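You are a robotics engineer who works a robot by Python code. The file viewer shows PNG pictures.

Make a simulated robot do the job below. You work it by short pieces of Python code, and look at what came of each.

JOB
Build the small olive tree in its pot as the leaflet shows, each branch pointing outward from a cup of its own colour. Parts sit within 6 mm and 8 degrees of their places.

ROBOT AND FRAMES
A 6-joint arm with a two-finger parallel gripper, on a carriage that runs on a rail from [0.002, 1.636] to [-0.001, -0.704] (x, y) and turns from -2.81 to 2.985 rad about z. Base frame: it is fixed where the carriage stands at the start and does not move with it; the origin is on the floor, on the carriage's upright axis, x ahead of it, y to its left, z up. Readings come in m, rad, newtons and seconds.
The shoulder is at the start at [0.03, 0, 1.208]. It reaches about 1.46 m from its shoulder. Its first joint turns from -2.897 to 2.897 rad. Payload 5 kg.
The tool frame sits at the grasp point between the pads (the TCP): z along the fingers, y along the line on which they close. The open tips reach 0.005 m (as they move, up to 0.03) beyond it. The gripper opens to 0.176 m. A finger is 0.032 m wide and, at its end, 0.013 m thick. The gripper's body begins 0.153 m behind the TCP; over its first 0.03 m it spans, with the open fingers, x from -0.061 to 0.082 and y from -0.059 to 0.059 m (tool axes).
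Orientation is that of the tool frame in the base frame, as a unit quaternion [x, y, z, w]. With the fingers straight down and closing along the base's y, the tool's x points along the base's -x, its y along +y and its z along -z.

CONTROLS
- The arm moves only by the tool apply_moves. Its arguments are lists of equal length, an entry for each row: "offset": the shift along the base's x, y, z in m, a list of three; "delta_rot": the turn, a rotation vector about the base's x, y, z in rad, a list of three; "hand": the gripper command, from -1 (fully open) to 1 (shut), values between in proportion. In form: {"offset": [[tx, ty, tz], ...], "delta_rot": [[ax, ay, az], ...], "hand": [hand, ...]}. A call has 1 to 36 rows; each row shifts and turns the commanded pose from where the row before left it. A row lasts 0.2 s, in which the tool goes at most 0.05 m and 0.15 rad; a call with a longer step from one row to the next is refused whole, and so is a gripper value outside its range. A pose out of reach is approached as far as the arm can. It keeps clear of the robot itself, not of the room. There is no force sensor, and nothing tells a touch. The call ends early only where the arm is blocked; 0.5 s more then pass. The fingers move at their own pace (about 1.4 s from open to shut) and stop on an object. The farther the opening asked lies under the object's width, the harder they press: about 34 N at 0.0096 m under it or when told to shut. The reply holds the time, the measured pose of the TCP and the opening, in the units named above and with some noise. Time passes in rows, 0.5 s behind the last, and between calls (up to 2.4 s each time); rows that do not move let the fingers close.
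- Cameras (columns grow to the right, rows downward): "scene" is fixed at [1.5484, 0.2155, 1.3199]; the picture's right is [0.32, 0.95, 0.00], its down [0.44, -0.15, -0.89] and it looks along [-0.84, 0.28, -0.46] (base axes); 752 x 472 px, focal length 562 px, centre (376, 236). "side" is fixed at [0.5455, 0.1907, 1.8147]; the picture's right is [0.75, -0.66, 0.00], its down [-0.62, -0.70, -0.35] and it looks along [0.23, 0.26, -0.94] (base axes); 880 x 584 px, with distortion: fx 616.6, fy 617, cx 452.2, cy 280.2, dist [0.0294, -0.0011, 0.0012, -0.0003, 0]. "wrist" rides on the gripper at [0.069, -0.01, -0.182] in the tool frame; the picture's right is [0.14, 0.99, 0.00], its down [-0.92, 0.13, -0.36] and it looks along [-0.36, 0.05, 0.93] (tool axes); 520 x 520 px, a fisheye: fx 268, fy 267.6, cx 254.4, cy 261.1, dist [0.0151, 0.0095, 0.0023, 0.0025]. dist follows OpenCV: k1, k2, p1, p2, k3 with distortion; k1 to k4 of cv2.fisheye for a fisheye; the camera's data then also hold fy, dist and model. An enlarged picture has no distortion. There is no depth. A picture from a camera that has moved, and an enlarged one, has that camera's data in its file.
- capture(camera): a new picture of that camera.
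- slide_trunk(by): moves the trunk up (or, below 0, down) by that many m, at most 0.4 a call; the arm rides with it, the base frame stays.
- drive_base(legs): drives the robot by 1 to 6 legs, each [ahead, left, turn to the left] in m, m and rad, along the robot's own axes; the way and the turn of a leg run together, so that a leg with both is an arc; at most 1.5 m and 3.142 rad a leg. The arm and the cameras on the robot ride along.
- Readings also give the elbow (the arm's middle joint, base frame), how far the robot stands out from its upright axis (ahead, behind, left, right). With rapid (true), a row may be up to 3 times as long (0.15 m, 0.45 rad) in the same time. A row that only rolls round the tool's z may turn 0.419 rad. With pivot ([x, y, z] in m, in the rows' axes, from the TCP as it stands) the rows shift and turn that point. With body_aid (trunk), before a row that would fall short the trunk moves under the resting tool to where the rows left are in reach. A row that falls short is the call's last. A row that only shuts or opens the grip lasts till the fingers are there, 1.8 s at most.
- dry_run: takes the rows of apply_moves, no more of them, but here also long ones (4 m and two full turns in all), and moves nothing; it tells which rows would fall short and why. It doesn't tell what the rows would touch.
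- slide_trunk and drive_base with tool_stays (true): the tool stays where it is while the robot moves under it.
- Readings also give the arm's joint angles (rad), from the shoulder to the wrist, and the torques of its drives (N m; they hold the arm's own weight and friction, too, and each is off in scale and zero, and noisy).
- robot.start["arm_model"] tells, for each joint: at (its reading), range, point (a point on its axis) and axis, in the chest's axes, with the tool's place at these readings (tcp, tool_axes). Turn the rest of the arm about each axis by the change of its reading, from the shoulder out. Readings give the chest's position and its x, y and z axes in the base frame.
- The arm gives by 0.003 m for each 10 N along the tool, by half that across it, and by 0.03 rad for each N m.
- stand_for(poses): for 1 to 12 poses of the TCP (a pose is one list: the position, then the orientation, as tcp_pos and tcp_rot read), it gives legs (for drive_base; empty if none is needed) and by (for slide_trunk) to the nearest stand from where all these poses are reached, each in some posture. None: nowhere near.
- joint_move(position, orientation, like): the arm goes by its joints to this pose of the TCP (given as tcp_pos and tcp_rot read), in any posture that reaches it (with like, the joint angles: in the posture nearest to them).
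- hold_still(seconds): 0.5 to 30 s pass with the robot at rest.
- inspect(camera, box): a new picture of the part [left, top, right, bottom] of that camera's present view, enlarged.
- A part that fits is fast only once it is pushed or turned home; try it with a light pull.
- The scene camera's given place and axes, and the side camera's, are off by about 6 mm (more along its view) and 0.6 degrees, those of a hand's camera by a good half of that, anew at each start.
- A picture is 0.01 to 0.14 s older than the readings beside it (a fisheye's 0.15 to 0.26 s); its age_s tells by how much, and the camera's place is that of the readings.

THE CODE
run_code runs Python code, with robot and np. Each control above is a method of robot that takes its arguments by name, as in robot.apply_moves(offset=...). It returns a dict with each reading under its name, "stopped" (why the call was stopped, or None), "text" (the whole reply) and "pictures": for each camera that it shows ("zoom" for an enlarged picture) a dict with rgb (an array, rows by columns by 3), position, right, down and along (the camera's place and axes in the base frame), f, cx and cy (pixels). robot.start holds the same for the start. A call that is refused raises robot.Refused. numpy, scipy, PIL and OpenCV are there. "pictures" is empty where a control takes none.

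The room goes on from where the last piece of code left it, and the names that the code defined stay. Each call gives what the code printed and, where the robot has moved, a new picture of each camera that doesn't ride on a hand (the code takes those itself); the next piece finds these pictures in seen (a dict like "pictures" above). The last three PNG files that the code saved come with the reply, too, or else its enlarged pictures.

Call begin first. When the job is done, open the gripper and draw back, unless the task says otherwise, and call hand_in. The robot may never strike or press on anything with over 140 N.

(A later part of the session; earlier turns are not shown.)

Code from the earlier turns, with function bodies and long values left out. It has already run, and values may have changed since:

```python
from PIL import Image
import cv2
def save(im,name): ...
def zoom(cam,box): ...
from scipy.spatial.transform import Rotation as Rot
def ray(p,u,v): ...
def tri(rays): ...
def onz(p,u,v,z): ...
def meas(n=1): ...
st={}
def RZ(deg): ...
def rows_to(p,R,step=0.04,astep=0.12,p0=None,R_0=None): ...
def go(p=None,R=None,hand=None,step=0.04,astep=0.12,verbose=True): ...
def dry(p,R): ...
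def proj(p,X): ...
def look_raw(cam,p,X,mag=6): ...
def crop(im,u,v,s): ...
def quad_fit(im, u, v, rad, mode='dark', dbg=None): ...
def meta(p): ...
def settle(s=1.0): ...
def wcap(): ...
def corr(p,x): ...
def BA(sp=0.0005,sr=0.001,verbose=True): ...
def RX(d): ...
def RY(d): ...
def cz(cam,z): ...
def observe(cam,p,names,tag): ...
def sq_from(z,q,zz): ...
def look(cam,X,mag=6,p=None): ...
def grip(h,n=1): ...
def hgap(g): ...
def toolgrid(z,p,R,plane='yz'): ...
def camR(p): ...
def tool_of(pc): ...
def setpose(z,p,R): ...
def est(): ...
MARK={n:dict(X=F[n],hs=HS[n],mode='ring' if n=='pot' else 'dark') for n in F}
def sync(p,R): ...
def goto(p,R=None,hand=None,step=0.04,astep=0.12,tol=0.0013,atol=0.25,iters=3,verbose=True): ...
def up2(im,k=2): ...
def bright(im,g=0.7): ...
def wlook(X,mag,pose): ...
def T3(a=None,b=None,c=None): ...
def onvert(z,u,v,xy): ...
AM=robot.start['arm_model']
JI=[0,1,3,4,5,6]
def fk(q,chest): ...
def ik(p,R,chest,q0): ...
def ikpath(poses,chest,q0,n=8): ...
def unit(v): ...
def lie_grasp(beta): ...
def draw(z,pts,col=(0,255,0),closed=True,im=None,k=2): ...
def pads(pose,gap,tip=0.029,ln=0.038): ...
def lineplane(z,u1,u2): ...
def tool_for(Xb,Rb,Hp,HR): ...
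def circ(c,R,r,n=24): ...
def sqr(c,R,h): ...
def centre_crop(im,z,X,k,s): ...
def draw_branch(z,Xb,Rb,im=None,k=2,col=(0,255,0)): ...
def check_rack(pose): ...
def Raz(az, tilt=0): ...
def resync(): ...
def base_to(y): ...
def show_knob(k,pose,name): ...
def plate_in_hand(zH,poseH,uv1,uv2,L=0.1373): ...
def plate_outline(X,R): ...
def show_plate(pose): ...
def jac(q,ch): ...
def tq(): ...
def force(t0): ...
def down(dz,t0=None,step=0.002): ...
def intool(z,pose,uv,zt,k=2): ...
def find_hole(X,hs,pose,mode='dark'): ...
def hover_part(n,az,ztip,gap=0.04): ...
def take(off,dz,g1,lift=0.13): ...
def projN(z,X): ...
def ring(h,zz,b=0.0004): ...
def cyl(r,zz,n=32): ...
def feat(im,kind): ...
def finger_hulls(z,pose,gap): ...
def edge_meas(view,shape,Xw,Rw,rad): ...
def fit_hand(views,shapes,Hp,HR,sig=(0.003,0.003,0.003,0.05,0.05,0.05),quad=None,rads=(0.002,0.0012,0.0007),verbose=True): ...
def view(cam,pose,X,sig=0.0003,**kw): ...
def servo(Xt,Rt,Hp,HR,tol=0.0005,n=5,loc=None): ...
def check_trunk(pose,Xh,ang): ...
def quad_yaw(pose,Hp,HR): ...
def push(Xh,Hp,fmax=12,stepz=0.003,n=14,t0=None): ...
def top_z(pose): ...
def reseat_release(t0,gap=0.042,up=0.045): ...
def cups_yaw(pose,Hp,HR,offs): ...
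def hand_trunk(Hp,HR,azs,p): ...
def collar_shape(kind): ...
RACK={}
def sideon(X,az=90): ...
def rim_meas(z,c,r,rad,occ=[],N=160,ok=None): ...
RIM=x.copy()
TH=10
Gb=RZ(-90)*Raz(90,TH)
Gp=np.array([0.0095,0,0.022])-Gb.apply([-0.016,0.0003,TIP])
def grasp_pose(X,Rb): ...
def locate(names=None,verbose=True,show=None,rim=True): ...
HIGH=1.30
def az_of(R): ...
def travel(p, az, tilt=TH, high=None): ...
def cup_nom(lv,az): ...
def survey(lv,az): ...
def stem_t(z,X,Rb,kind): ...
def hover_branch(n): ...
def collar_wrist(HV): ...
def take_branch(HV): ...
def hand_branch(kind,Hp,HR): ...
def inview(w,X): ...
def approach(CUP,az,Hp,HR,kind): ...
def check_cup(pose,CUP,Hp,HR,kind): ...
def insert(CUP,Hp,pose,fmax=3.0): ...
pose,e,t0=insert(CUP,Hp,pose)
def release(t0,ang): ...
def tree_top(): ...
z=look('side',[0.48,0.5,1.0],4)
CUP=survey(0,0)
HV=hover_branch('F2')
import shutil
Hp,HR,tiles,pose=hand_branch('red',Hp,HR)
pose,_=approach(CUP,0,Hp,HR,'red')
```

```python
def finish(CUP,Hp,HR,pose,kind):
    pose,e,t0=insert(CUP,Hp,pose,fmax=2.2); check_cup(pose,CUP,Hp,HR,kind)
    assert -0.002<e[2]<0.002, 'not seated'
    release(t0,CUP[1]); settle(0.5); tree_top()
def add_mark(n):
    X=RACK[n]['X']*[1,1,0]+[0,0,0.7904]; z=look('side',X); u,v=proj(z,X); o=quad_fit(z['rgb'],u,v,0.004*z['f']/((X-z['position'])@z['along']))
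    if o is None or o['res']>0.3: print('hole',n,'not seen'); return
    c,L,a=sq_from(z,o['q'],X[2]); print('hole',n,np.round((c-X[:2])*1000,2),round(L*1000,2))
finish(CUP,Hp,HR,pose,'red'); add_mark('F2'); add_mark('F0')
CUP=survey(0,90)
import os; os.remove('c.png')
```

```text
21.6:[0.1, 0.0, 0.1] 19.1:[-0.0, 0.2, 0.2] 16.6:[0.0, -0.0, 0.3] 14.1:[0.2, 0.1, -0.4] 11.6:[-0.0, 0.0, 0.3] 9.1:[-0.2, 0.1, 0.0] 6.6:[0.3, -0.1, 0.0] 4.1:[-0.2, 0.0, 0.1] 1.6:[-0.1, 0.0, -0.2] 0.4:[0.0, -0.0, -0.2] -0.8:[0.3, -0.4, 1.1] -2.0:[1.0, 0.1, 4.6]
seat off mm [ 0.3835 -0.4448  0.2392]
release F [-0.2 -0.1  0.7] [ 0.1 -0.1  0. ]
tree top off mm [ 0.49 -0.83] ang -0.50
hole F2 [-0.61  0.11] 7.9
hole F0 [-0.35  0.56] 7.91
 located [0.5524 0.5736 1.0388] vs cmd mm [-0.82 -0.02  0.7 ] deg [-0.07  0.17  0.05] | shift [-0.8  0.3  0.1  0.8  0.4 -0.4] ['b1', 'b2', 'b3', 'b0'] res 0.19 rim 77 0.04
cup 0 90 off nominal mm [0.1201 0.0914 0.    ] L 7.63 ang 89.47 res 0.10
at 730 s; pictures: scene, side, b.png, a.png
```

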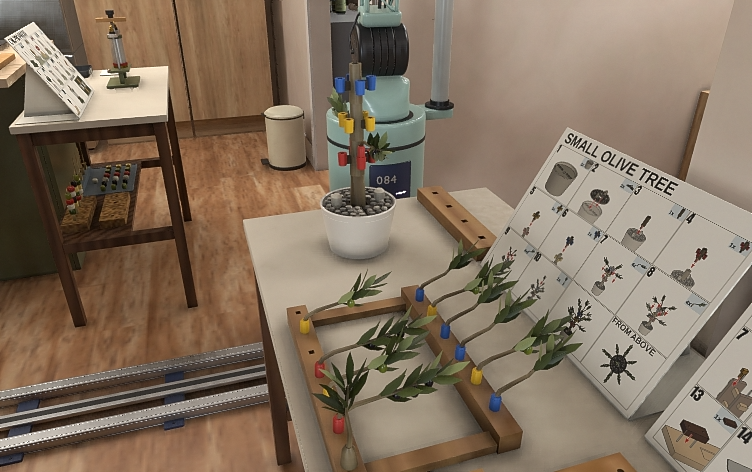

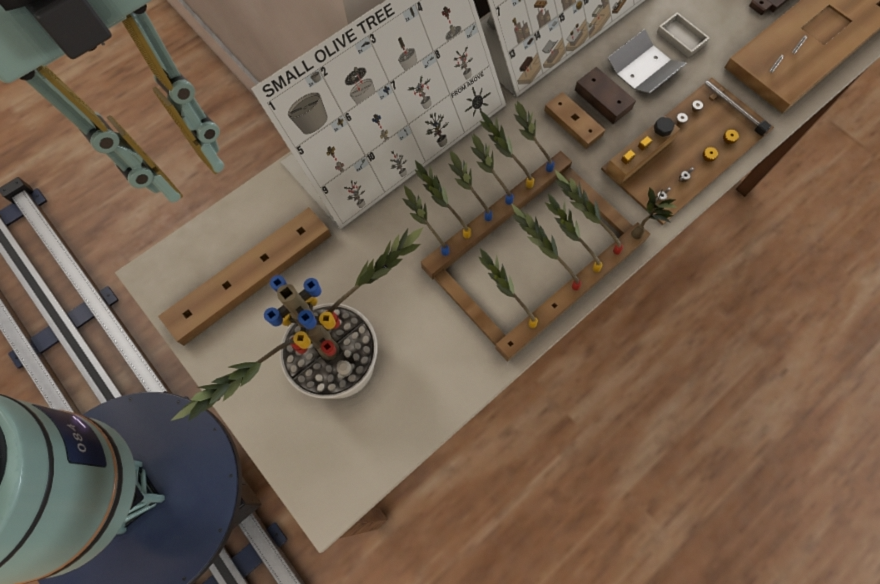

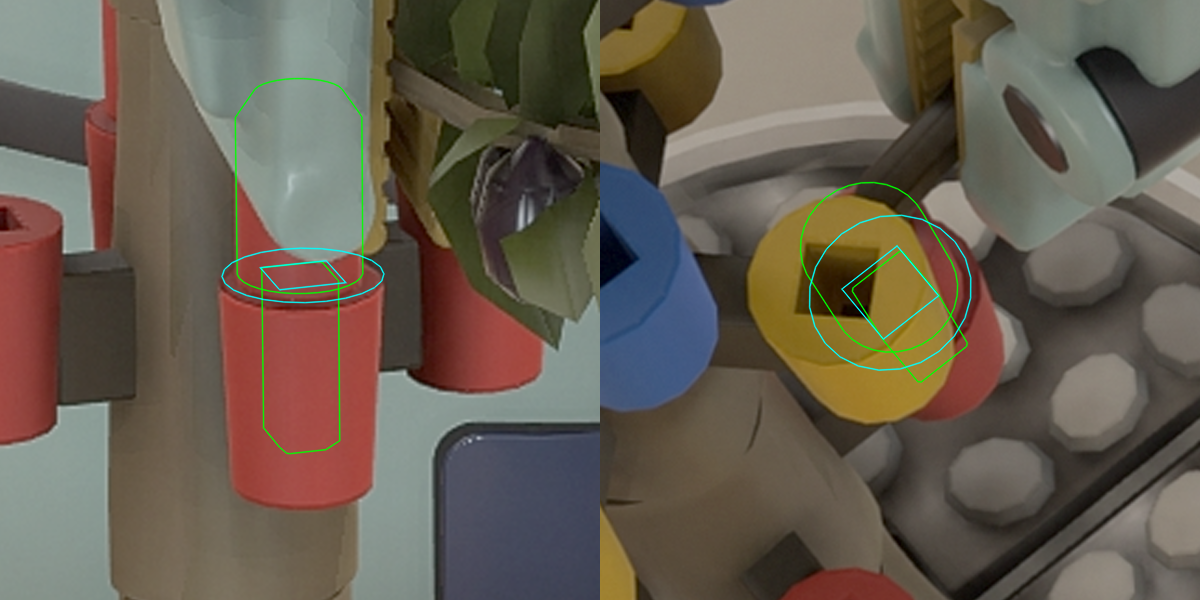

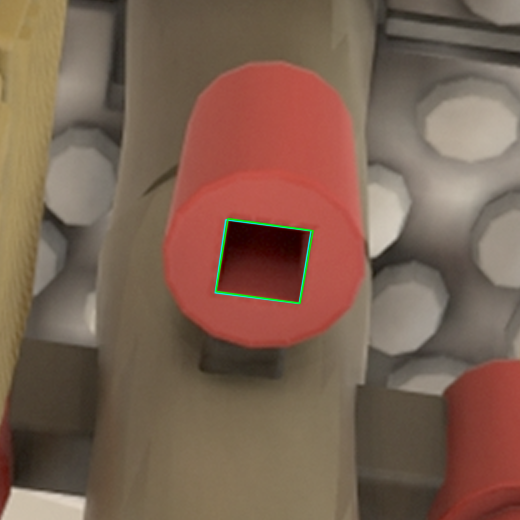

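```python
def ld(n): return np.array(Image.open(n).convert('RGB'))
def rs_(im,h): return cv2.resize(im,(int(im.shape[1]*h/im.shape[0]),h),interpolation=cv2.INTER_AREA)
def clean():
    for f in ('a.png','b.png','c.png','hov.png'):
        if os.path.exists(f): os.remove(f)
def fetch(n,CUP,az):
    global HV,Hp,HR,pose
    kind=RACK[n]['kind']; HV=hover_branch(n); hov=ld('a.png')
    Hp,HR=take_branch(HV); Hp,HR,tiles,pose=hand_branch(kind,Hp,HR)
    pose,_=approach(CUP,az,Hp,HR,kind); b=ld('b.png'); clean()
    save(np.hstack([np.vstack([rs_(tiles[0][60:420,140:340],240),rs_(tiles[1][60:420,140:340],240)]),rs_(b,480)]),'pre.png')
fetch('F3',CUP,90)
```

```text
located [0.9486 0.3629 0.8623] vs cmd mm [0.24 0.31 1.48] deg [-0.1   0.05 -0.09] | shift [-0.9 -0.3  0.7 -0.1  0.5  0.1] ['F0'] res 0.05 rim 0 0.00
stem t -0.07 mm yaw -0.20 width 4.80 res 0.02
collar off mm [-0.5431 -0.4207 -0.3557]
gap 0.0062 F [-1.  -0.  -0.1] err [ 2.6886 -1.628  -1.7111]
  pull F [ 0.2 -1.1 -0.2]
  pull F [-0.5 -0.9  0.6]
  pull F [-0.2  0.1  0. ]
 located [0.7993 0.5883 1.062 ] vs cmd mm [-0.43 -1.74 -4.33] deg [ 0.35  0.13 -0.  ] | shift [-1.2 -0.6  0.2 -0.7  2.1  0.6] ['b1', 'b2', 'b3'] res 0.46 rim 122 0.15
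fit d mm [1.18 0.97 2.83] deg [1.8  0.43 0.14] sd [0.13 0.14 0.16] [0.1  0.08 0.17] view shifts [[-0.1, -0.2, -0.1], [0.1, 0.2, 0.1]] n [142, 100] med res mm 0.107
 view gap [-0.19 -0.33 -0.15] gap 0.0062
  servo err mm [-0.54 -1.3   0.5 ] deg [-0.15 -0.13  0.21]
  servo err mm [-0.46  0.3   0.42] deg [-0.02  0.32  0.19]
  servo err mm [-0.32  0.4   0.12] deg [ 0.1   0.04 -0.14]
{'n': ['b1', 'b3', 'b0'], 'nrim': 81, 'mres': 0.14674066408309053, 'rimres': 0.05236474836368654}
at 771 s; pictures: scene, side, pre.png
```

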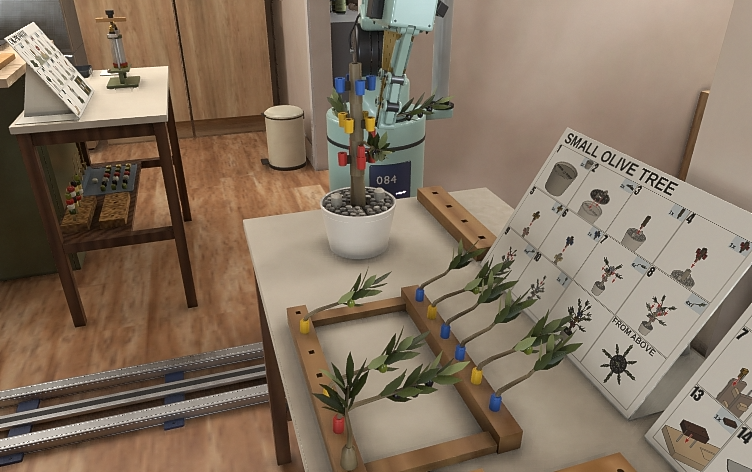

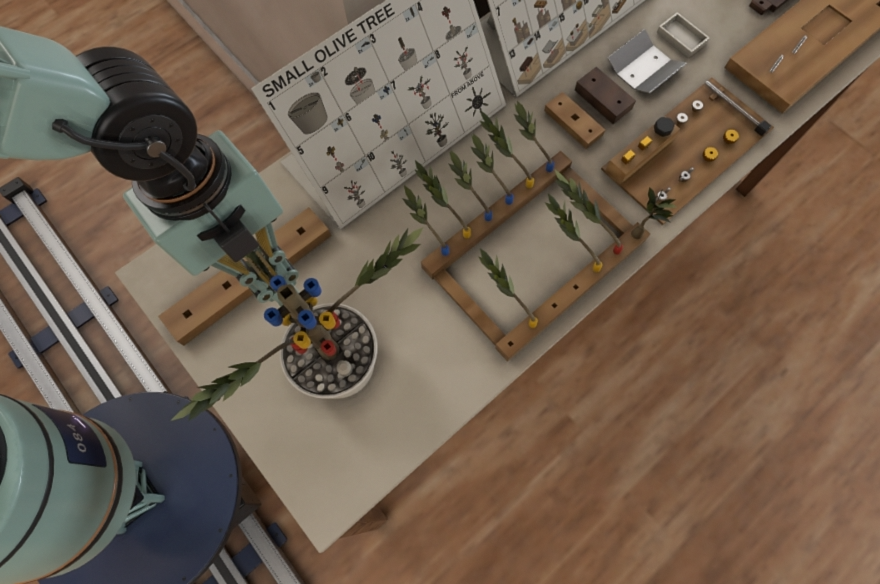

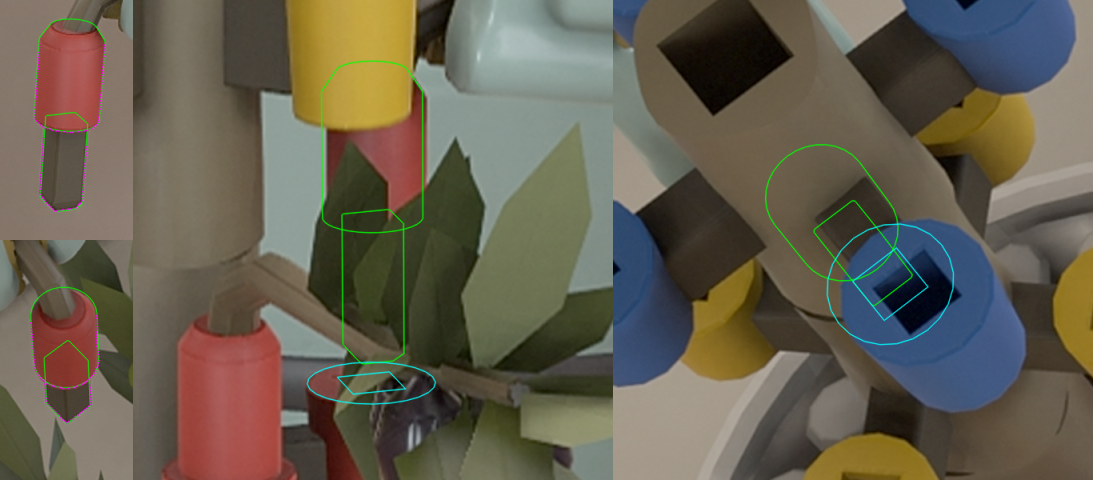

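```python
def done(kind,bias=0.0003):
    go(st['p']-RZ(CUP[1]).apply([bias,0,0]),verbose=False)
    finish(CUP,Hp,HR,pose,kind); b=ld('b.png'); clean(); return rs_(b,300)
def surv(lv,az):
    global CUP
    CUP=survey(lv,az); a=ld('a.png'); clean(); return rs_(a,300)
b=done('red'); a=surv(0,270); save(np.hstack([b,a]),'post.png')
travel([0.85,0.35],90); go([1.0,0.33,1.10],Raz(90,TH),verbose=False); goto([1.07,0.31,1.0],Raz(90,TH),iters=1,hand=hgap(0.1)); pose=locate()
XS=np.array([0.7927+6*0.052,0.3305,0.7907])
zS=wlook(XS+[-0.01,0,0.07],3,pose); im=draw(zS,circ(XS+[0,0,0.12],RZ(0),0.03)); im=draw(zS,circ(XS,RZ(0),0.011),im=im); save(rs_(im,700),'a.png')
```

```text
21.1:[-0.3, -0.1, -0.1] 18.6:[-0.3, -0.3, -0.3] 16.1:[0.0, -0.0, -0.1] 13.6:[-0.2, -0.3, -0.1] 11.1:[0.4, -0.1, 0.4] 8.6:[0.1, 0.2, 0.0] 6.1:[0.3, 0.2, -0.2] 3.6:[0.1, -0.1, 0.5] 1.1:[0.2, -0.2, -0.1] -0.1:[0.3, -0.2, -0.3] -1.3:[-0.2, -0.1, 1.8] -2.5:[-0.5, 0.5, 4.6]
seat off mm [-0.1301  0.841   0.0591]
release F [0.2 0.2 1.1] [-0.  -0.1 -0.1]
tree top off mm [ 0.61 -0.15] ang -0.29
 located [0.5555 0.4314 1.037 ] vs cmd mm [ 0.76 -0.2  -1.11] deg [ 0.06 -0.06  0.32] | shift [ 0.9 -1.  -1.3  0.6 -0.2  2.8] ['F0'] res 0.56 rim 69 0.30
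cup 0 270 off nominal mm [ 0.3214 -1.9442  0.    ] L 7.56 ang 269.72 res 0.21
goto [1.07 0.31 1.  ] err mm [-6.7  1.9  9.1] deg [-0.13 -0.18  0.23] n 1 gap 0.1 q [0.326, 1.264, 0.0, 0.14, -0.166, 1.677, 1.216]
 located [1.062  0.3116 1.01  ] vs cmd mm [-7.99  1.63  9.98] deg [-0.14 -0.09  0.24] | shift [-1.3 -0.2  0.9 -0.1  1.5  0.2] ['F0'] res 0.14 rim 0 0.00
at 820 s; pictures: scene, side, post.png, a.png
```

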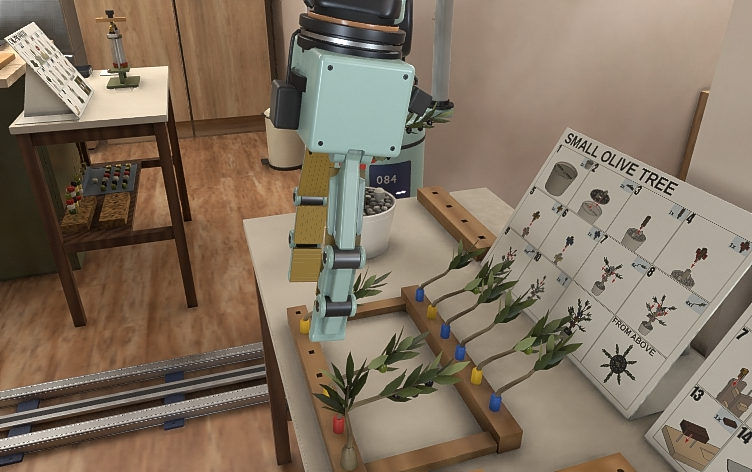

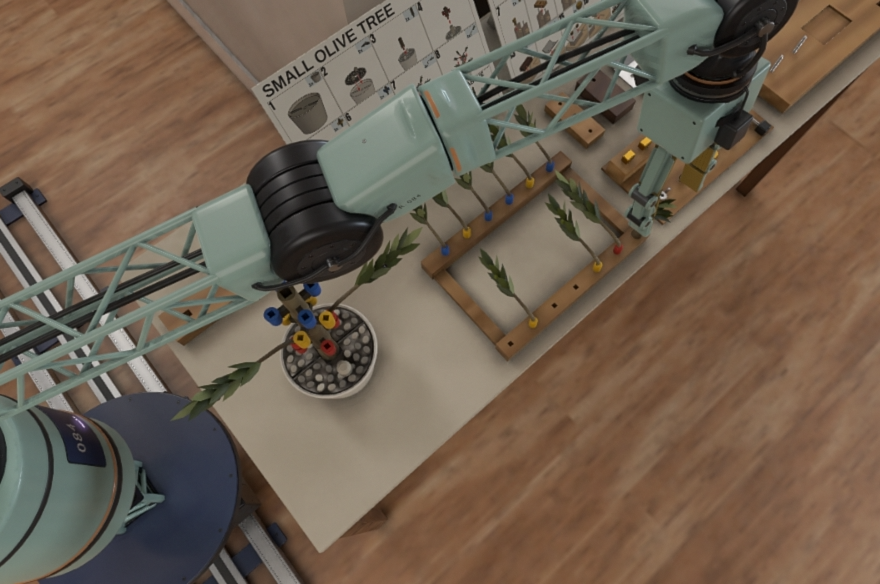

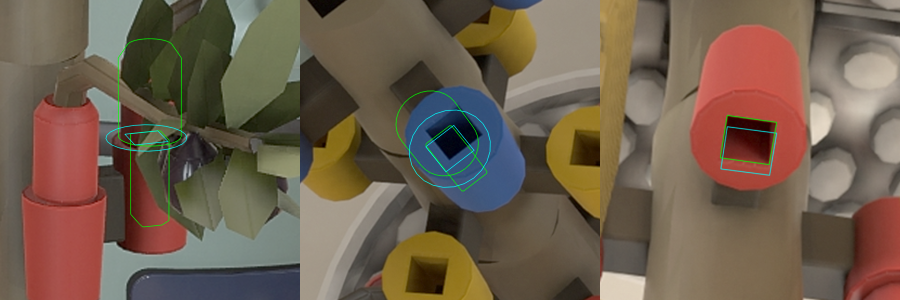

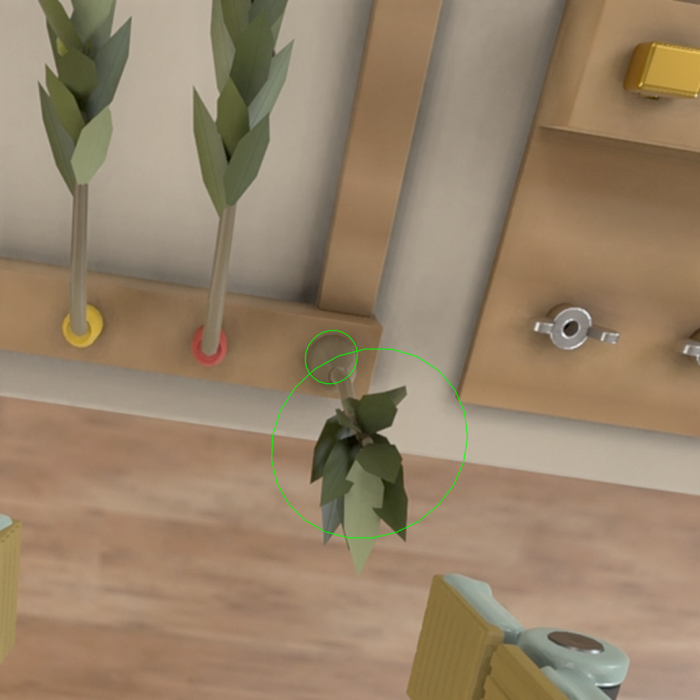

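```python
print(st['last']['elbow']); go([0.95,0.35,1.02],step=0.015); go([0.85,0.40,1.12]); settle(1); tree_top(); print(st['last']['elbow'])
def joints_pts(q,chest):
    R=Rot.identity(); t=np.zeros(3); pts={}
    for i in JI:
        ax=np.array(AM['axis'][i]); ax/=np.linalg.norm(ax); pt=np.array(AM['point'][i]); pts[i]=np.array(chest)+t+R.apply(pt); Ri=Rot.from_rotvec(ax*(q[i]-AM['at'][i]))
        t=t+R.apply(pt-Ri.apply(pt)); R=R*Ri
    return pts
TREEPTS=[[0.554,0.503,z] for z in np.arange(0.9,1.14,0.02)]
for lv,azs,L,h in((0,(0,90,180,270),0.2,0.09),(1,(45,135,225,315),0.17,0.1),(2,(0,90,180,270),0.15,0.11)):
    for az in azs:
        for f in np.linspace(0.2,1,6): TREEPTS.append([0.554+f*L*np.cos(np.radians(az)),0.503+f*L*np.sin(np.radians(az)),0.967+0.07*lv+0.04+(h-0.04)*min(1,f*1.3)])
TREEPTS=np.array(TREEPTS)
def clear(q,ch):
    P=joints_pts(q,ch); m=9
    for a,b,r in((P[1],P[3],0.11),(P[3],P[4],0.12),(P[4],P[5],0.085)):
        d=b-a; f=np.clip((TREEPTS-a)@d/(d@d),0,1); m=min(m,np.linalg.norm(TREEPTS-a-f[:,None]*d,axis=1).min()-r)
    return m
for zc in (1.06,1.2,1.3):
    for yb in (0.35,0.55,0.72):
        ch=[0,yb,zc]; o=[]
        for n in ('F5','F4','B4','B5'):
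            p,R=grasp_pose(RACK[n]['X'],RZ(90)); v=[]
            for dz in (0,0.2):
                q,e=ik(p+[0,0,dz],R,ch,[0.2,1,0,1.3,0,0.9,1]); v+=[clear(q,ch),q[3]]
            o.append('%s clr %.2f/%.2f q4 %.2f/%.2f'%(n,v[0],v[2],v[1],v[3]))
        print(zc,yb,' | '.join(o))
```

```text
[0.6285, 0.5165, 1.2159]
at [0.9443, 0.3487, 1.0278] err mm [-5.7 -1.3  7.8] rot err deg [-0.06  0.02  0.24] gap 0.1 q [0.328, 0.82, 0.0, 1.094, -0.18, 1.173, 1.304]
at [0.8436, 0.4008, 1.1275] err mm [-6.4  0.8  7.5] rot err deg [-0.22 -0.79  0.31] gap 0.1 q [0.311, 0.578, 0.0, 1.358, -0.183, 1.143, 1.326]
tree top off mm [ 0.61 -0.15] ang -0.29
[0.4067, 0.5994, 1.5801]
1.06 0.35 F5 clr -0.02/0.03 q4 1.00/0.80 | F4 clr 0.02/0.06 q4 1.21/1.04 | B4 clr -0.05/-0.02 q4 0.96/0.76 | B5 clr -0.07/-0.09 q4 0.68/0.16
1.06 0.55 F5 clr -0.09/-0.05 q4 0.97/0.76 | F4 clr -0.06/-0.00 q4 1.18/1.02 | B4 clr -0.03/0.00 q4 1.11/0.93 | B5 clr -0.04/-0.03 q4 0.87/0.63
1.06 0.72 F5 clr -0.05/-0.02 q4 0.79/0.50 | F4 clr -0.01/0.03 q4 1.04/0.85 | B4 clr 0.00/0.06 q4 1.10/0.92 | B5 clr -0.05/-0.01 q4 0.86/0.61
1.2 0.35 F5 clr 0.04/0.10 q4 1.02/0.96 | F4 clr 0.07/0.12 q4 1.23/1.18 | B4 clr 0.01/0.07 q4 0.99/0.93 | B5 clr -0.03/0.02 q4 0.71/0.63
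1.2 0.55 F5 clr -0.01/0.05 q4 0.99/0.93 | F4 clr 0.02/0.08 q4 1.20/1.15 | B4 clr 0.03/0.08 q4 1.13/1.07 | B5 clr -0.00/0.05 q4 0.90/0.83
1.2 0.72 F5 clr -0.00/0.07 q4 0.81/0.74 | F4 clr 0.03/0.10 q4 1.06/1.00 | B4 clr 0.06/0.15 q4 1.12/1.06 | B5 clr 0.01/0.09 q4 0.88/0.82
1.3 0.35 F5 clr 0.08/0.15 q4 0.98/1.01 | F4 clr 0.11/0.18 q4 1.19/1.22 | B4 clr 0.06/0.13 q4 0.95/0.98 | B5 clr 0.01/0.09 q4 0.66/0.70
1.3 0.55 F5 clr 0.05/0.11 q4 0.95/0.99 | F4 clr 0.07/0.14 q4 1.17/1.20 | B4 clr 0.08/0.14 q4 1.09/1.12 | B5 clr 0.05/0.11 q4 0.85/0.89
1.3 0.72 F5 clr 0.02/0.13 q4 0.77/0.81 | F4 clr 0.06/0.16 q4 1.02/1.05 | B4 clr 0.10/0.20 q4 1.08/1.11 | B5 clr 0.05/0.15 q4 0.84/0.87
at 825 s; pictures: scene, side, 2084_zoom.png
```

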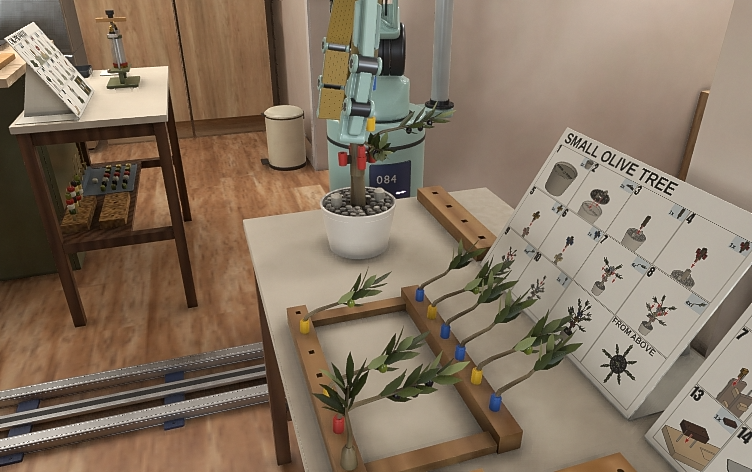

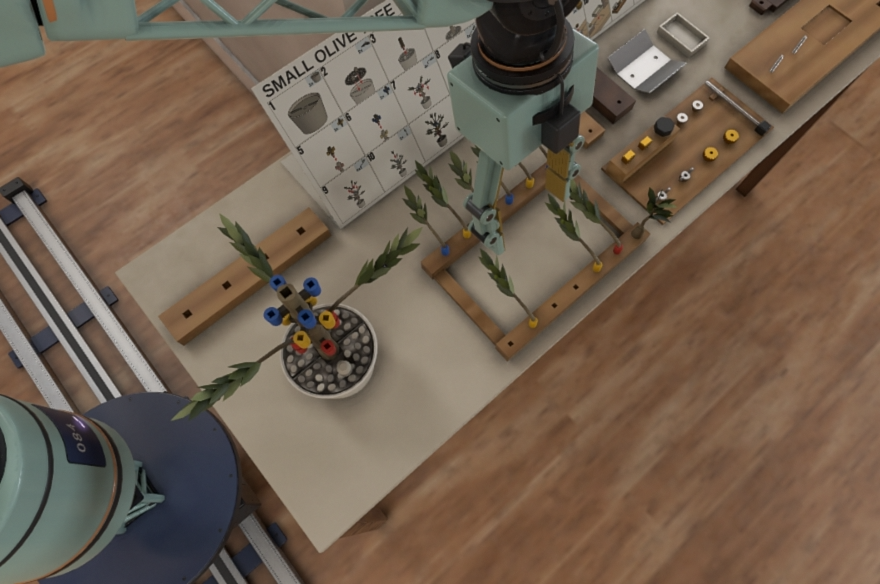

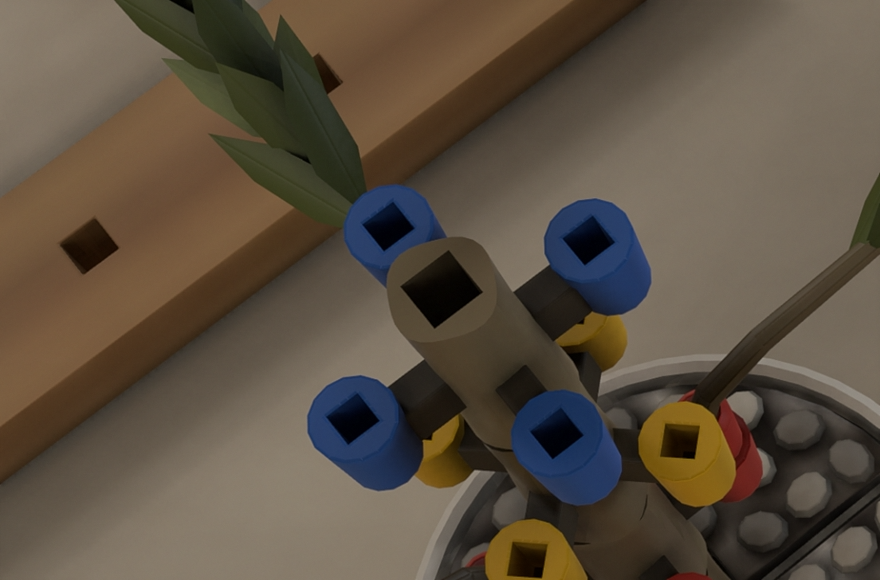

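```python
import inspect
print(MARK, RIM, CUP, HIGH, Gp, Gb.as_rotvec(), TREEPTS.shape, TREEPTS.min(0), TREEPTS.max(0))
print(AM['range'])
a=robot.capture(camera='scene')['pictures']['scene']['rgb']; b=robot.capture(camera='side')['pictures']['side']['rgb']
save(a,'s1.png'); save(b,'s2.png')
```

```text
{'b1': {'X': array([0.4898, 0.7356, 0.7909]), 'hs': 0.0064, 'mode': 'dark'}, 'b2': {'X': array([0.5697, 0.7355, 0.7909]), 'hs': 0.0064, 'mode': 'dark'}, 'b3': {'X': array([0.6495, 0.7353, 0.7908]), 'hs': 0.0064, 'mode': 'dark'}, 'b0': {'X': array([0.4099, 0.7356, 0.7909]), 'hs': 0.0064, 'mode': 'dark'}, 'F0': {'X': array([0.7927, 0.3304, 0.7904]), 'hs': 0.00393, 'mode': 'dark'}} [0.5534 0.503  0.8638 0.0738] (array([0.5545, 0.4717, 0.9668]), np.float64(269.72499133203155)) 1.3 [0.03   0.0003 0.0463] [ 3.1296 -0.     -0.2738] (84, 3) [0.354 0.303 0.9  ] [0.754 0.703 1.217]
[[-2.86234, 2.86234], [-1.46608, 2.05949], [0.0, 0.0], [0.03491, 2.56563], [-2.86234, 2.86234], [-2.00713, 2.00713], [-3.00197, 3.00197]]
at 825 s; pictures: s1.png, s2.png
```

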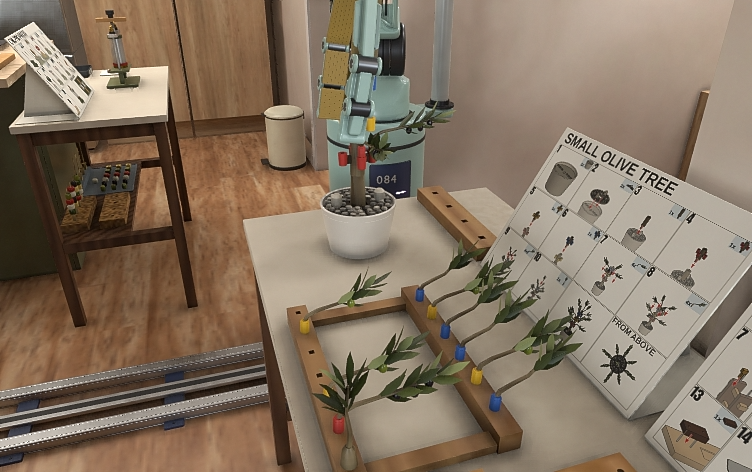

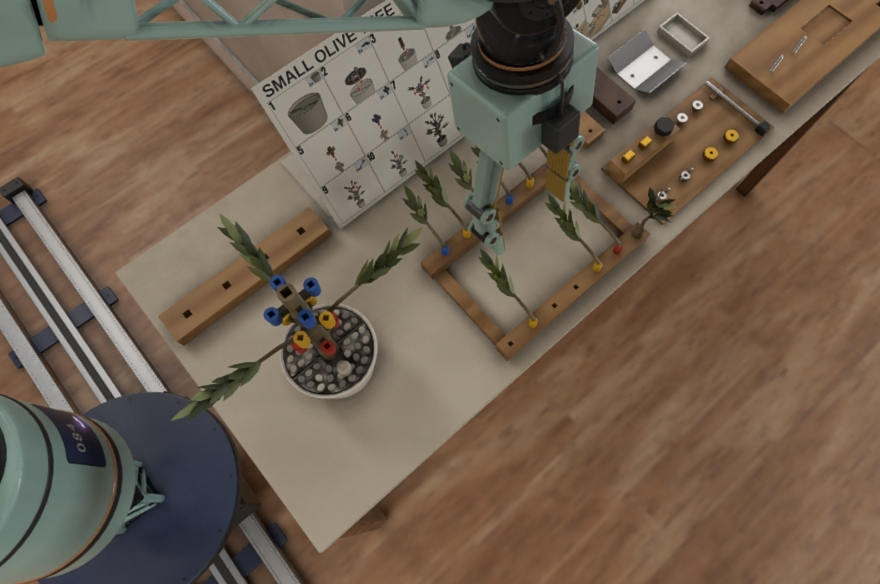

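```python
resync()
lo,hi=np.array(AM['range']).T
q_now=np.array(st['last']['joint angles'])
def ik_seq(poses,ch,q0,n=6):
    q=np.array(q0,float); p0,R_0=fk(q,ch); m=9;m6=9;cl=9;er=0
    for p,R in poses:
        rv=(R*R_0.inv()).as_rotvec()
        for f in np.linspace(0,1,n+1)[1:]:
            q,e=ik(p0+(np.array(p)-p0)*f,Rot.from_rotvec(rv*f)*R_0,ch,q); m=min(m,np.minimum(q-lo,hi-q)[JI].min()); m6=min(m6,abs(q[5])); cl=min(cl,clear(q,ch)); er=max(er,e)
        p0,R_0=np.array(p),R
    return q,m,m6,cl,er
def eval_stand(by,cz_,picks,cups):
    ch=np.array([0.0013,by,cz_]); q0,e=ik(np.array([0.80,0.45,1.33]),Raz(90,TH),ch,q_now); out=[]
    for n in picks:
        b=RACK[n]; p,R=grasp_pose(b['X'],RZ(90)*RY(2.2))
        q,m,m6,cl,er=ik_seq([([p[0],p[1],1.0],R),(p,R)],ch,q0,3); out.append('%s %.2f/%.2f/%.2f%s'%(n,m,m6,cl,'!' if er>1e-4 else ''))
    for lv,az in cups:
        X=cup_nom(lv,az); p,R=grasp_pose(X,RZ(az)); p1=np.array([p[0],p[1],1.33])+RZ(az).apply([0.03,0,0]); p0=np.array([0.80,0.45,1.33])
        n=max(1,int(np.ceil(abs(az-90)/120))); seq=[(p0+(p1-p0)*i/n,Raz(90+(az-90)*i/n,TH)) for i in range(1,n+1)]+[(p,R)]
        q,m,m6,cl,er=ik_seq(seq,ch,q0,3); out.append('c%d/%d %.2f/%.2f/%.2f%s'%(lv,az,m,m6,cl,'!' if er>1e-4 else ''))
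    print(by,cz_,' | '.join(out))
for by,cz_ in[(0.72,1.06),(0.72,1.2),(0.72,1.3),(0.55,1.2),(0.55,1.3),(0.9,1.3),(0.2,1.2),(0.1,1.3)]:
    eval_stand(by,cz_,['F5','F4','F1','B1','B4','B0','B5'],[(0,270),(1,45),(1,135),(1,225),(1,315),(2,0),(2,90),(2,180),(2,270)])
```

```text
0.72 1.06 F5 0.60/1.14/-0.05 | F4 0.64/1.00/-0.01 | F1 0.71/0.71/-0.01 | B1 0.71/0.73/0.08 | B4 0.64/1.02/0.00 | B0 0.73/0.66/0.05 | B5 0.61/1.15/-0.05 | c0/270 0.50/0.86/0.04 | c1/45 0.50/0.99/0.13 | c1/135 0.30/0.65/0.13 | c1/225 0.43/0.82/0.13 | c1/315 0.15/1.11/0.13 | c2/0 0.16/1.24/0.18 | c2/90 0.52/0.97/0.18 | c2/180 0.40/0.82/0.18 | c2/270 0.50/1.14/0.18
0.72 1.2 F5 0.77/1.00/0.00 | F4 0.90/0.86/0.03 | F1 0.97/0.55/0.02 | B1 0.94/0.57/0.09 | B4 0.89/0.87/0.06 | B0 0.80/0.49/0.06 | B5 0.82/1.01/0.02 | c0/270 0.43/0.59/0.04 | c1/45 0.47/0.72/0.13 | c1/135 0.14/0.31/0.13 | c1/225 0.29/0.51/0.13 | c1/315 0.13/0.84/0.13 | c2/0 0.14/0.97/0.18 | c2/90 0.35/0.66/0.18 | c2/180 0.21/0.48/0.18 | c2/270 0.53/0.86/0.18
0.72 1.3 F5 0.69/0.94/0.03 | F4 0.79/0.79/0.06 | F1 0.96/0.47/0.03 | B1 0.92/0.48/0.10 | B4 0.80/0.80/0.10 | B0 0.80/0.39/0.06 | B5 0.71/0.94/0.05 | c0/270 0.39/0.41/0.04 | c1/45 0.41/0.53/0.13 | c1/135 0.07/0.09/0.13 | c1/225 0.22/0.31/0.13 | c1/315 0.11/0.66/0.13 | c2/0 0.13/0.78/0.18 | c2/90 0.26/0.45/0.18 | c2/180 0.12/0.23/0.18 | c2/270 0.45/0.66/0.18
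0.55 1.2 F5 0.87/0.94/-0.01 | F4 0.90/0.82/0.02 | F1 0.88/0.53/0.03 | B1 0.93/0.61/0.08 | B4 0.88/0.91/0.03 | B0 0.80/0.53/0.06 | B5 0.79/1.04/0.00 | c0/270 0.27/0.46/0.04 | c1/45 0.44/0.73/0.13 | c1/135 0.11/0.35/0.13 | c1/225 0.14/0.40/0.13 | c1/315 0.33/0.76/0.13 | c2/0 -0.08/0.94/0.18 | c2/90 0.34/0.72/0.18 | c2/180 0.12/0.43/0.18 | c2/270 0.38/0.76/0.18
0.55 1.3 F5 0.76/0.87/0.05 | F4 0.84/0.74/0.07 | F1 0.86/0.44/0.04 | B1 0.89/0.52/0.09 | B4 0.80/0.83/0.08 | B0 0.80/0.43/0.06 | B5 0.71/0.98/0.05 | c0/270 0.24/0.28/0.04 | c1/45 0.38/0.54/0.13 | c1/135 0.03/0.14/0.13 | c1/225 0.07/0.19/0.13 | c1/315 0.28/0.57/0.13 | c2/0 -0.08/0.75/0.18 | c2/90 0.25/0.50/0.18 | c2/180 0.02/0.15/0.18 | c2/270 0.30/0.55/0.18
0.9 1.3 F5 0.13/1.05/-0.10! | F4 0.65/0.96/0.01 | F1 0.88/0.57/0.01 | B1 0.94/0.50/0.10 | B4 0.75/0.84/0.11 | B0 0.90/0.41/0.06 | B5 0.63/1.02/0.06 | c0/270 0.47/0.61/0.04 | c1/45 0.55/0.58/0.13 | c1/135 0.24/0.14/0.13 | c1/225 0.48/0.50/0.13 | c1/315 -0.04/0.81/0.13 | c2/0 0.33/0.87/0.18 | c2/90 0.39/0.46/0.18 | c2/180 0.34/0.39/0.18 | c2/270 0.53/0.82/0.18
0.2 1.2 F5 0.74/1.06/0.03 | F4 0.77/0.93/0.07 | F1 0.83/0.65/0.04 | B1 0.78/0.86/0.04 | B4 0.61/1.23/-0.03 | B0 0.73/0.78/0.03 | B5 0.13/1.33/-0.10! | c0/270 0.29/0.37/0.04 | c1/45 0.04/0.89/0.13 | c1/135 0.39/0.58/0.13 | c1/225 0.20/0.32/0.13 | c1/315 0.52/0.73/0.13 | c2/0 -0.54/1.00/0.18 | c2/90 0.63/0.92/0.18 | c2/180 0.30/0.53/0.18 | c2/270 0.39/0.66/0.18
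0.1 1.3 F5 0.66/1.11/0.05 | F4 0.76/0.95/0.10 | F1 0.76/0.64/0.05 | B1 0.71/0.91/0.03 | B4 0.13/1.23/-0.10! | B0 0.66/0.81/0.02 | B5 0.13/1.26/-0.09! | c0/270 0.34/0.23/0.04 | c1/45 -0.05/0.81/0.13 | c1/135 0.49/0.50/0.13 | c1/225 0.25/0.14/0.13 | c1/315 0.56/0.58/0.13 | c2/0 -0.64/0.87/0.18 | c2/90 0.53/0.83/0.18 | c2/180 0.34/0.39/0.18 | c2/270 0.40/0.46/0.18
at 826 s; pictures: scene, side
```

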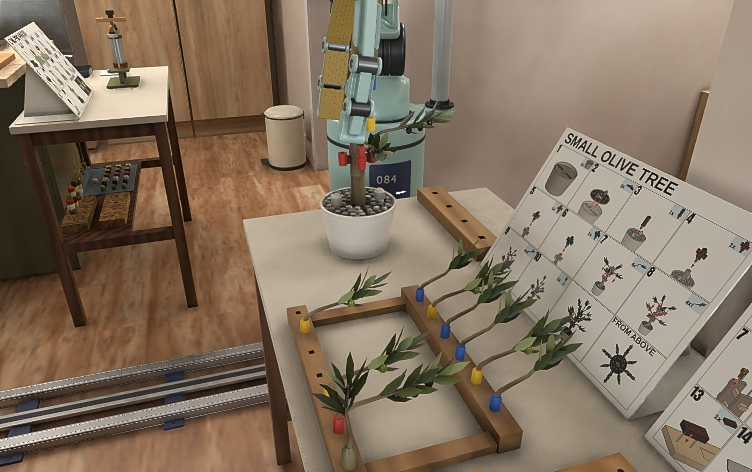

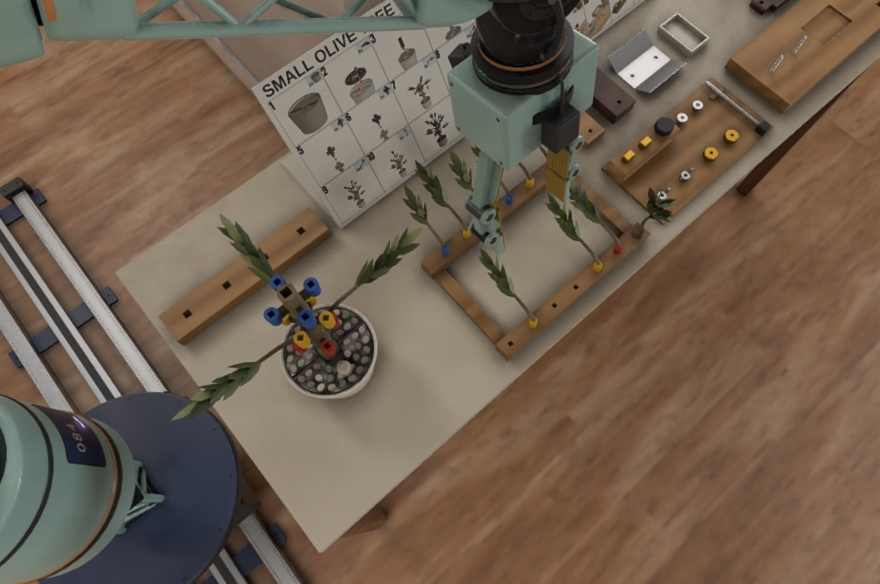

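```python
def trunk_to(z):
    r=robot.slide_trunk(by=float(z-st['last']['chest position'][2]),tool_stays=True); st['last']=r
    print('chest',r['chest position'],r['stopped'],r['tcp_pos'],r['joint angles']); resync()
FULLTREE=TREEPTS.copy()
def set_tree(placed,sprig=False):
    global TREEPTS
    P=[[0.554,0.5026,z] for z in np.arange(0.9,1.1311,0.02)]+[[0.554,0.5026,1.131]]
    for lv,az in placed:
        for r_,h in((0.0,0.02),(0.04,0.05),(0.08,0.08),(0.12,0.1),(0.17,0.11)): P.append(cup_nom(lv,az)+RZ(az).apply([r_,0,h]))
    if sprig: P+=[[0.554,0.5026,z] for z in(1.16,1.2,1.24,1.275)]
    TREEPTS=np.array(P)
PLACED=[(0,180),(0,0),(0,90)]
set_tree(PLACED+[(0,270)]+[(1,a) for a in(45,135,225,315)])
eval_stand(0.72,1.2,['F5','F4','F1','B1','B4','B0','B5'],[])
eval_stand(0.72,1.25,['F5','F4','F1','B1','B4','B0','B5'],[(0,270),(1,45),(1,135),(1,225),(1,315)])
print(FULLTREE[-12:])
trunk_to(1.2)
```

```text
0.72 1.2 F5 0.77/1.00/0.04 | F4 0.90/0.86/0.07 | F1 0.97/0.55/0.06 | B1 0.94/0.57/0.07 | B4 0.89/0.87/0.08 | B0 0.80/0.49/0.03 | B5 0.82/1.01/0.05
0.72 1.25 F5 0.75/0.96/0.07 | F4 0.84/0.82/0.10 | F1 0.98/0.51/0.06 | B1 0.94/0.52/0.08 | B4 0.86/0.83/0.11 | B0 0.80/0.44/0.03 | B5 0.77/0.97/0.08 | c0/270 0.41/0.50/0.14 | c1/45 0.43/0.62/0.19 | c1/135 0.10/0.19/0.19 | c1/225 0.25/0.41/0.19 | c1/315 0.12/0.75/0.19
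[[0.524  0.503  1.1652]
 [0.5    0.503  1.1798]
 [0.476  0.503  1.1943]
 [0.452  0.503  1.2089]
 [0.428  0.503  1.217 ]
 [0.404  0.503  1.217 ]
 [0.554  0.473  1.1652]
 [0.554  0.449  1.1798]
 [0.554  0.425  1.1943]
 [0.554  0.401  1.2089]
 [0.554  0.377  1.217 ]
 [0.554  0.353  1.217 ]]
chest [0.0007, 0.7192, 1.1977] None [0.8438, 0.4006, 1.127] [0.311, 0.667, 0.0, 1.496, -0.208, 0.934, 1.375]
at 830 s; pictures: scene, side
```

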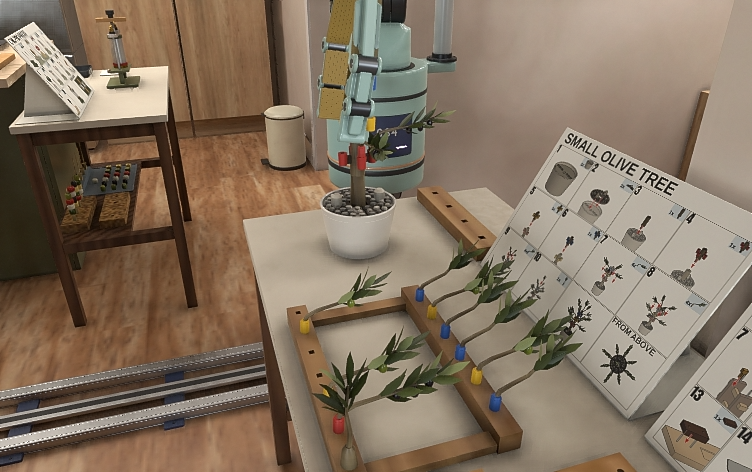

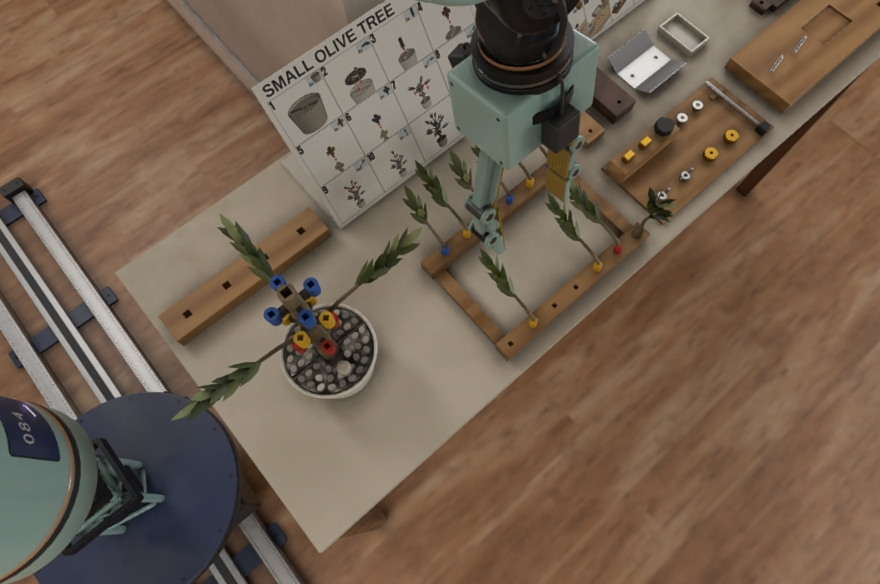

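```python
def side_cup(lv,az):
    X=cup_nom(lv,az); z=look('side',X); u,v=proj(z,X); o=quad_fit(z['rgb'],u,v,0.00383*z['f']/((X-z['position'])@z['along']))
    if o is None: print(lv,az,'none'); return
    c,L,a=sq_from(z,o['q'],X[2]); print(lv,az,'off mm',np.round((c-X[:2])*1000,2),'L %.2f ang %.2f res %.2f'%(L*1000,(a-az+45)%90-45,o['res'])); return c
for lv,az in[(0,270),(1,45),(1,225),(1,315),(2,0),(2,90),(2,180),(2,270)]: side_cup(lv,az)
tree_top()
go([0.80,0.42,HIGH],Raz(90,TH))
CUP=survey(0,270); print(st['loc'])
```

```text
0 270 off mm [-0.53  0.41] L 7.61 ang -0.33 res 0.07
1 45 off mm [-1.46  1.15] L 11.52 ang 38.50 res 1.30
1 225 off mm [-0.    0.45] L 7.62 ang -0.33 res 0.06
1 315 off mm [-0.04 -0.06] L 7.62 ang -0.34 res 0.06
2 0 off mm [ 0.57 -0.48] L 7.60 ang -0.33 res 0.07
2 90 off mm [ 0.97 -0.17] L 7.58 ang -0.55 res 0.12
2 180 off mm [0.64 0.25] L 7.60 ang -0.70 res 0.08
2 270 off mm [ 0.2  -0.08] L 7.59 ang -0.24 res 0.08
tree top off mm [ 0.61 -0.15] ang -0.31
at [0.7984, 0.4194, 1.302] err mm [-1.6 -0.6  2. ] rot err deg [-0.14 -0.56  0.13] gap 0.1 q [0.305, 0.489, 0.0, 1.436, -0.18, 1.161, 1.335]
 located [0.555  0.4306 1.0377] vs cmd mm [ 0.26 -1.02 -0.4 ] deg [0.21 0.15 0.2 ] | shift [ 0.5 -0.5 -1.   0.7 -0.2  2.8] ['F0'] res 0.50 rim 72 0.30
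cup 0 270 off nominal mm [ 0.376  -1.9249  0.    ] L 7.55 ang 269.90 res 0.31
{'n': ['F0'], 'nrim': 72, 'mres': 0.502335489448821, 'rimres': 0.3048397314449123}
at 846 s; pictures: scene, side, c.png, a.png
```

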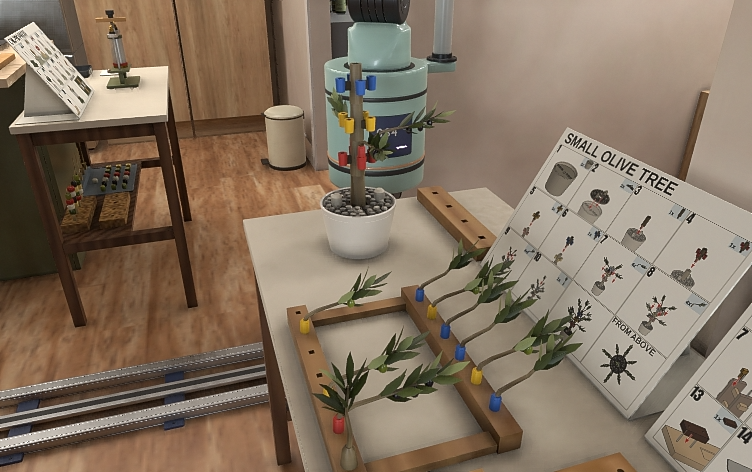

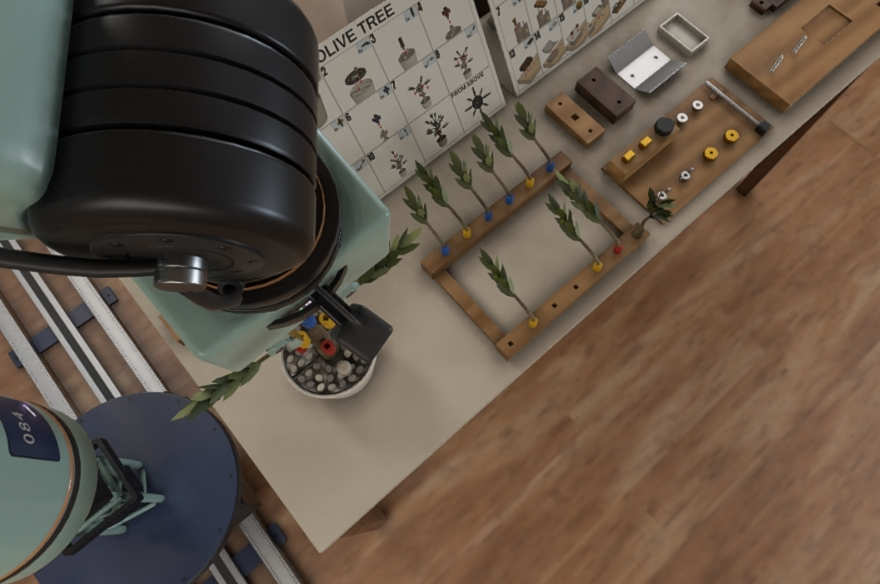

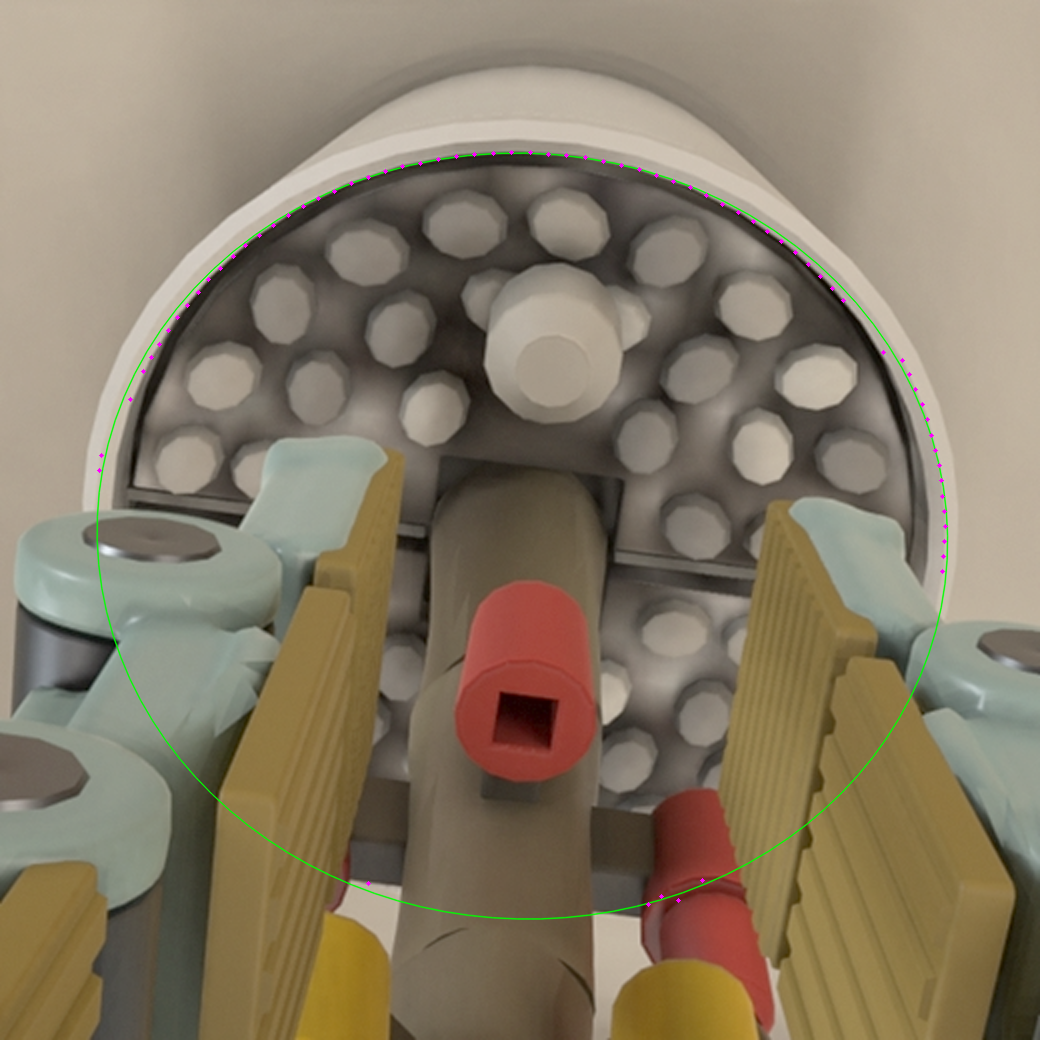

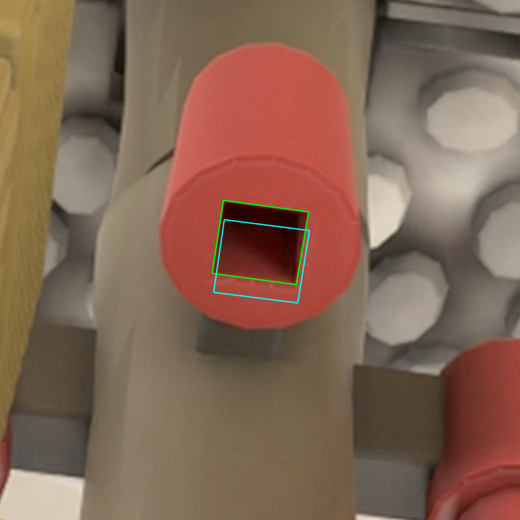

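```python
src=inspect.getsource(rim_meas).replace("k=np.argmax(g*(1-0.5*(ss/R_)**2))","pk=[j for j in range(3,len(ss)-3) if g[j]>=g[j-1] and g[j]>g[j+1] and g[j]>max(0.03,0.12*g.max())]\n        if not pk: continue\n        k=pk[-1]")
SRC={'rim_meas':src}; exec(src)
src=inspect.getsource(locate).replace("(None,0.002,0.001)","(None,0.003,0.002,0.001)"); SRC['locate']=src; exec(src)
CUP=survey(0,270); print(st['loc'])
```

```text
located [0.5545 0.4328 1.0395] vs cmd mm [-0.26  1.25  1.43] deg [-0.1  -0.02 -0.04] | shift [-0.4  1.5  0.9 -0.4 -0.4 -2. ] ['F0'] res 0.37 rim 77 0.07
cup 0 270 off nominal mm [-0.5483  0.6066  0.    ] L 7.61 ang 269.79 res 0.31
{'n': ['F0'], 'nrim': 77, 'mres': 0.3650231495316176, 'rimres': 0.07046898087444206}
at 854 s; pictures: scene, side, c.png, a.png
```

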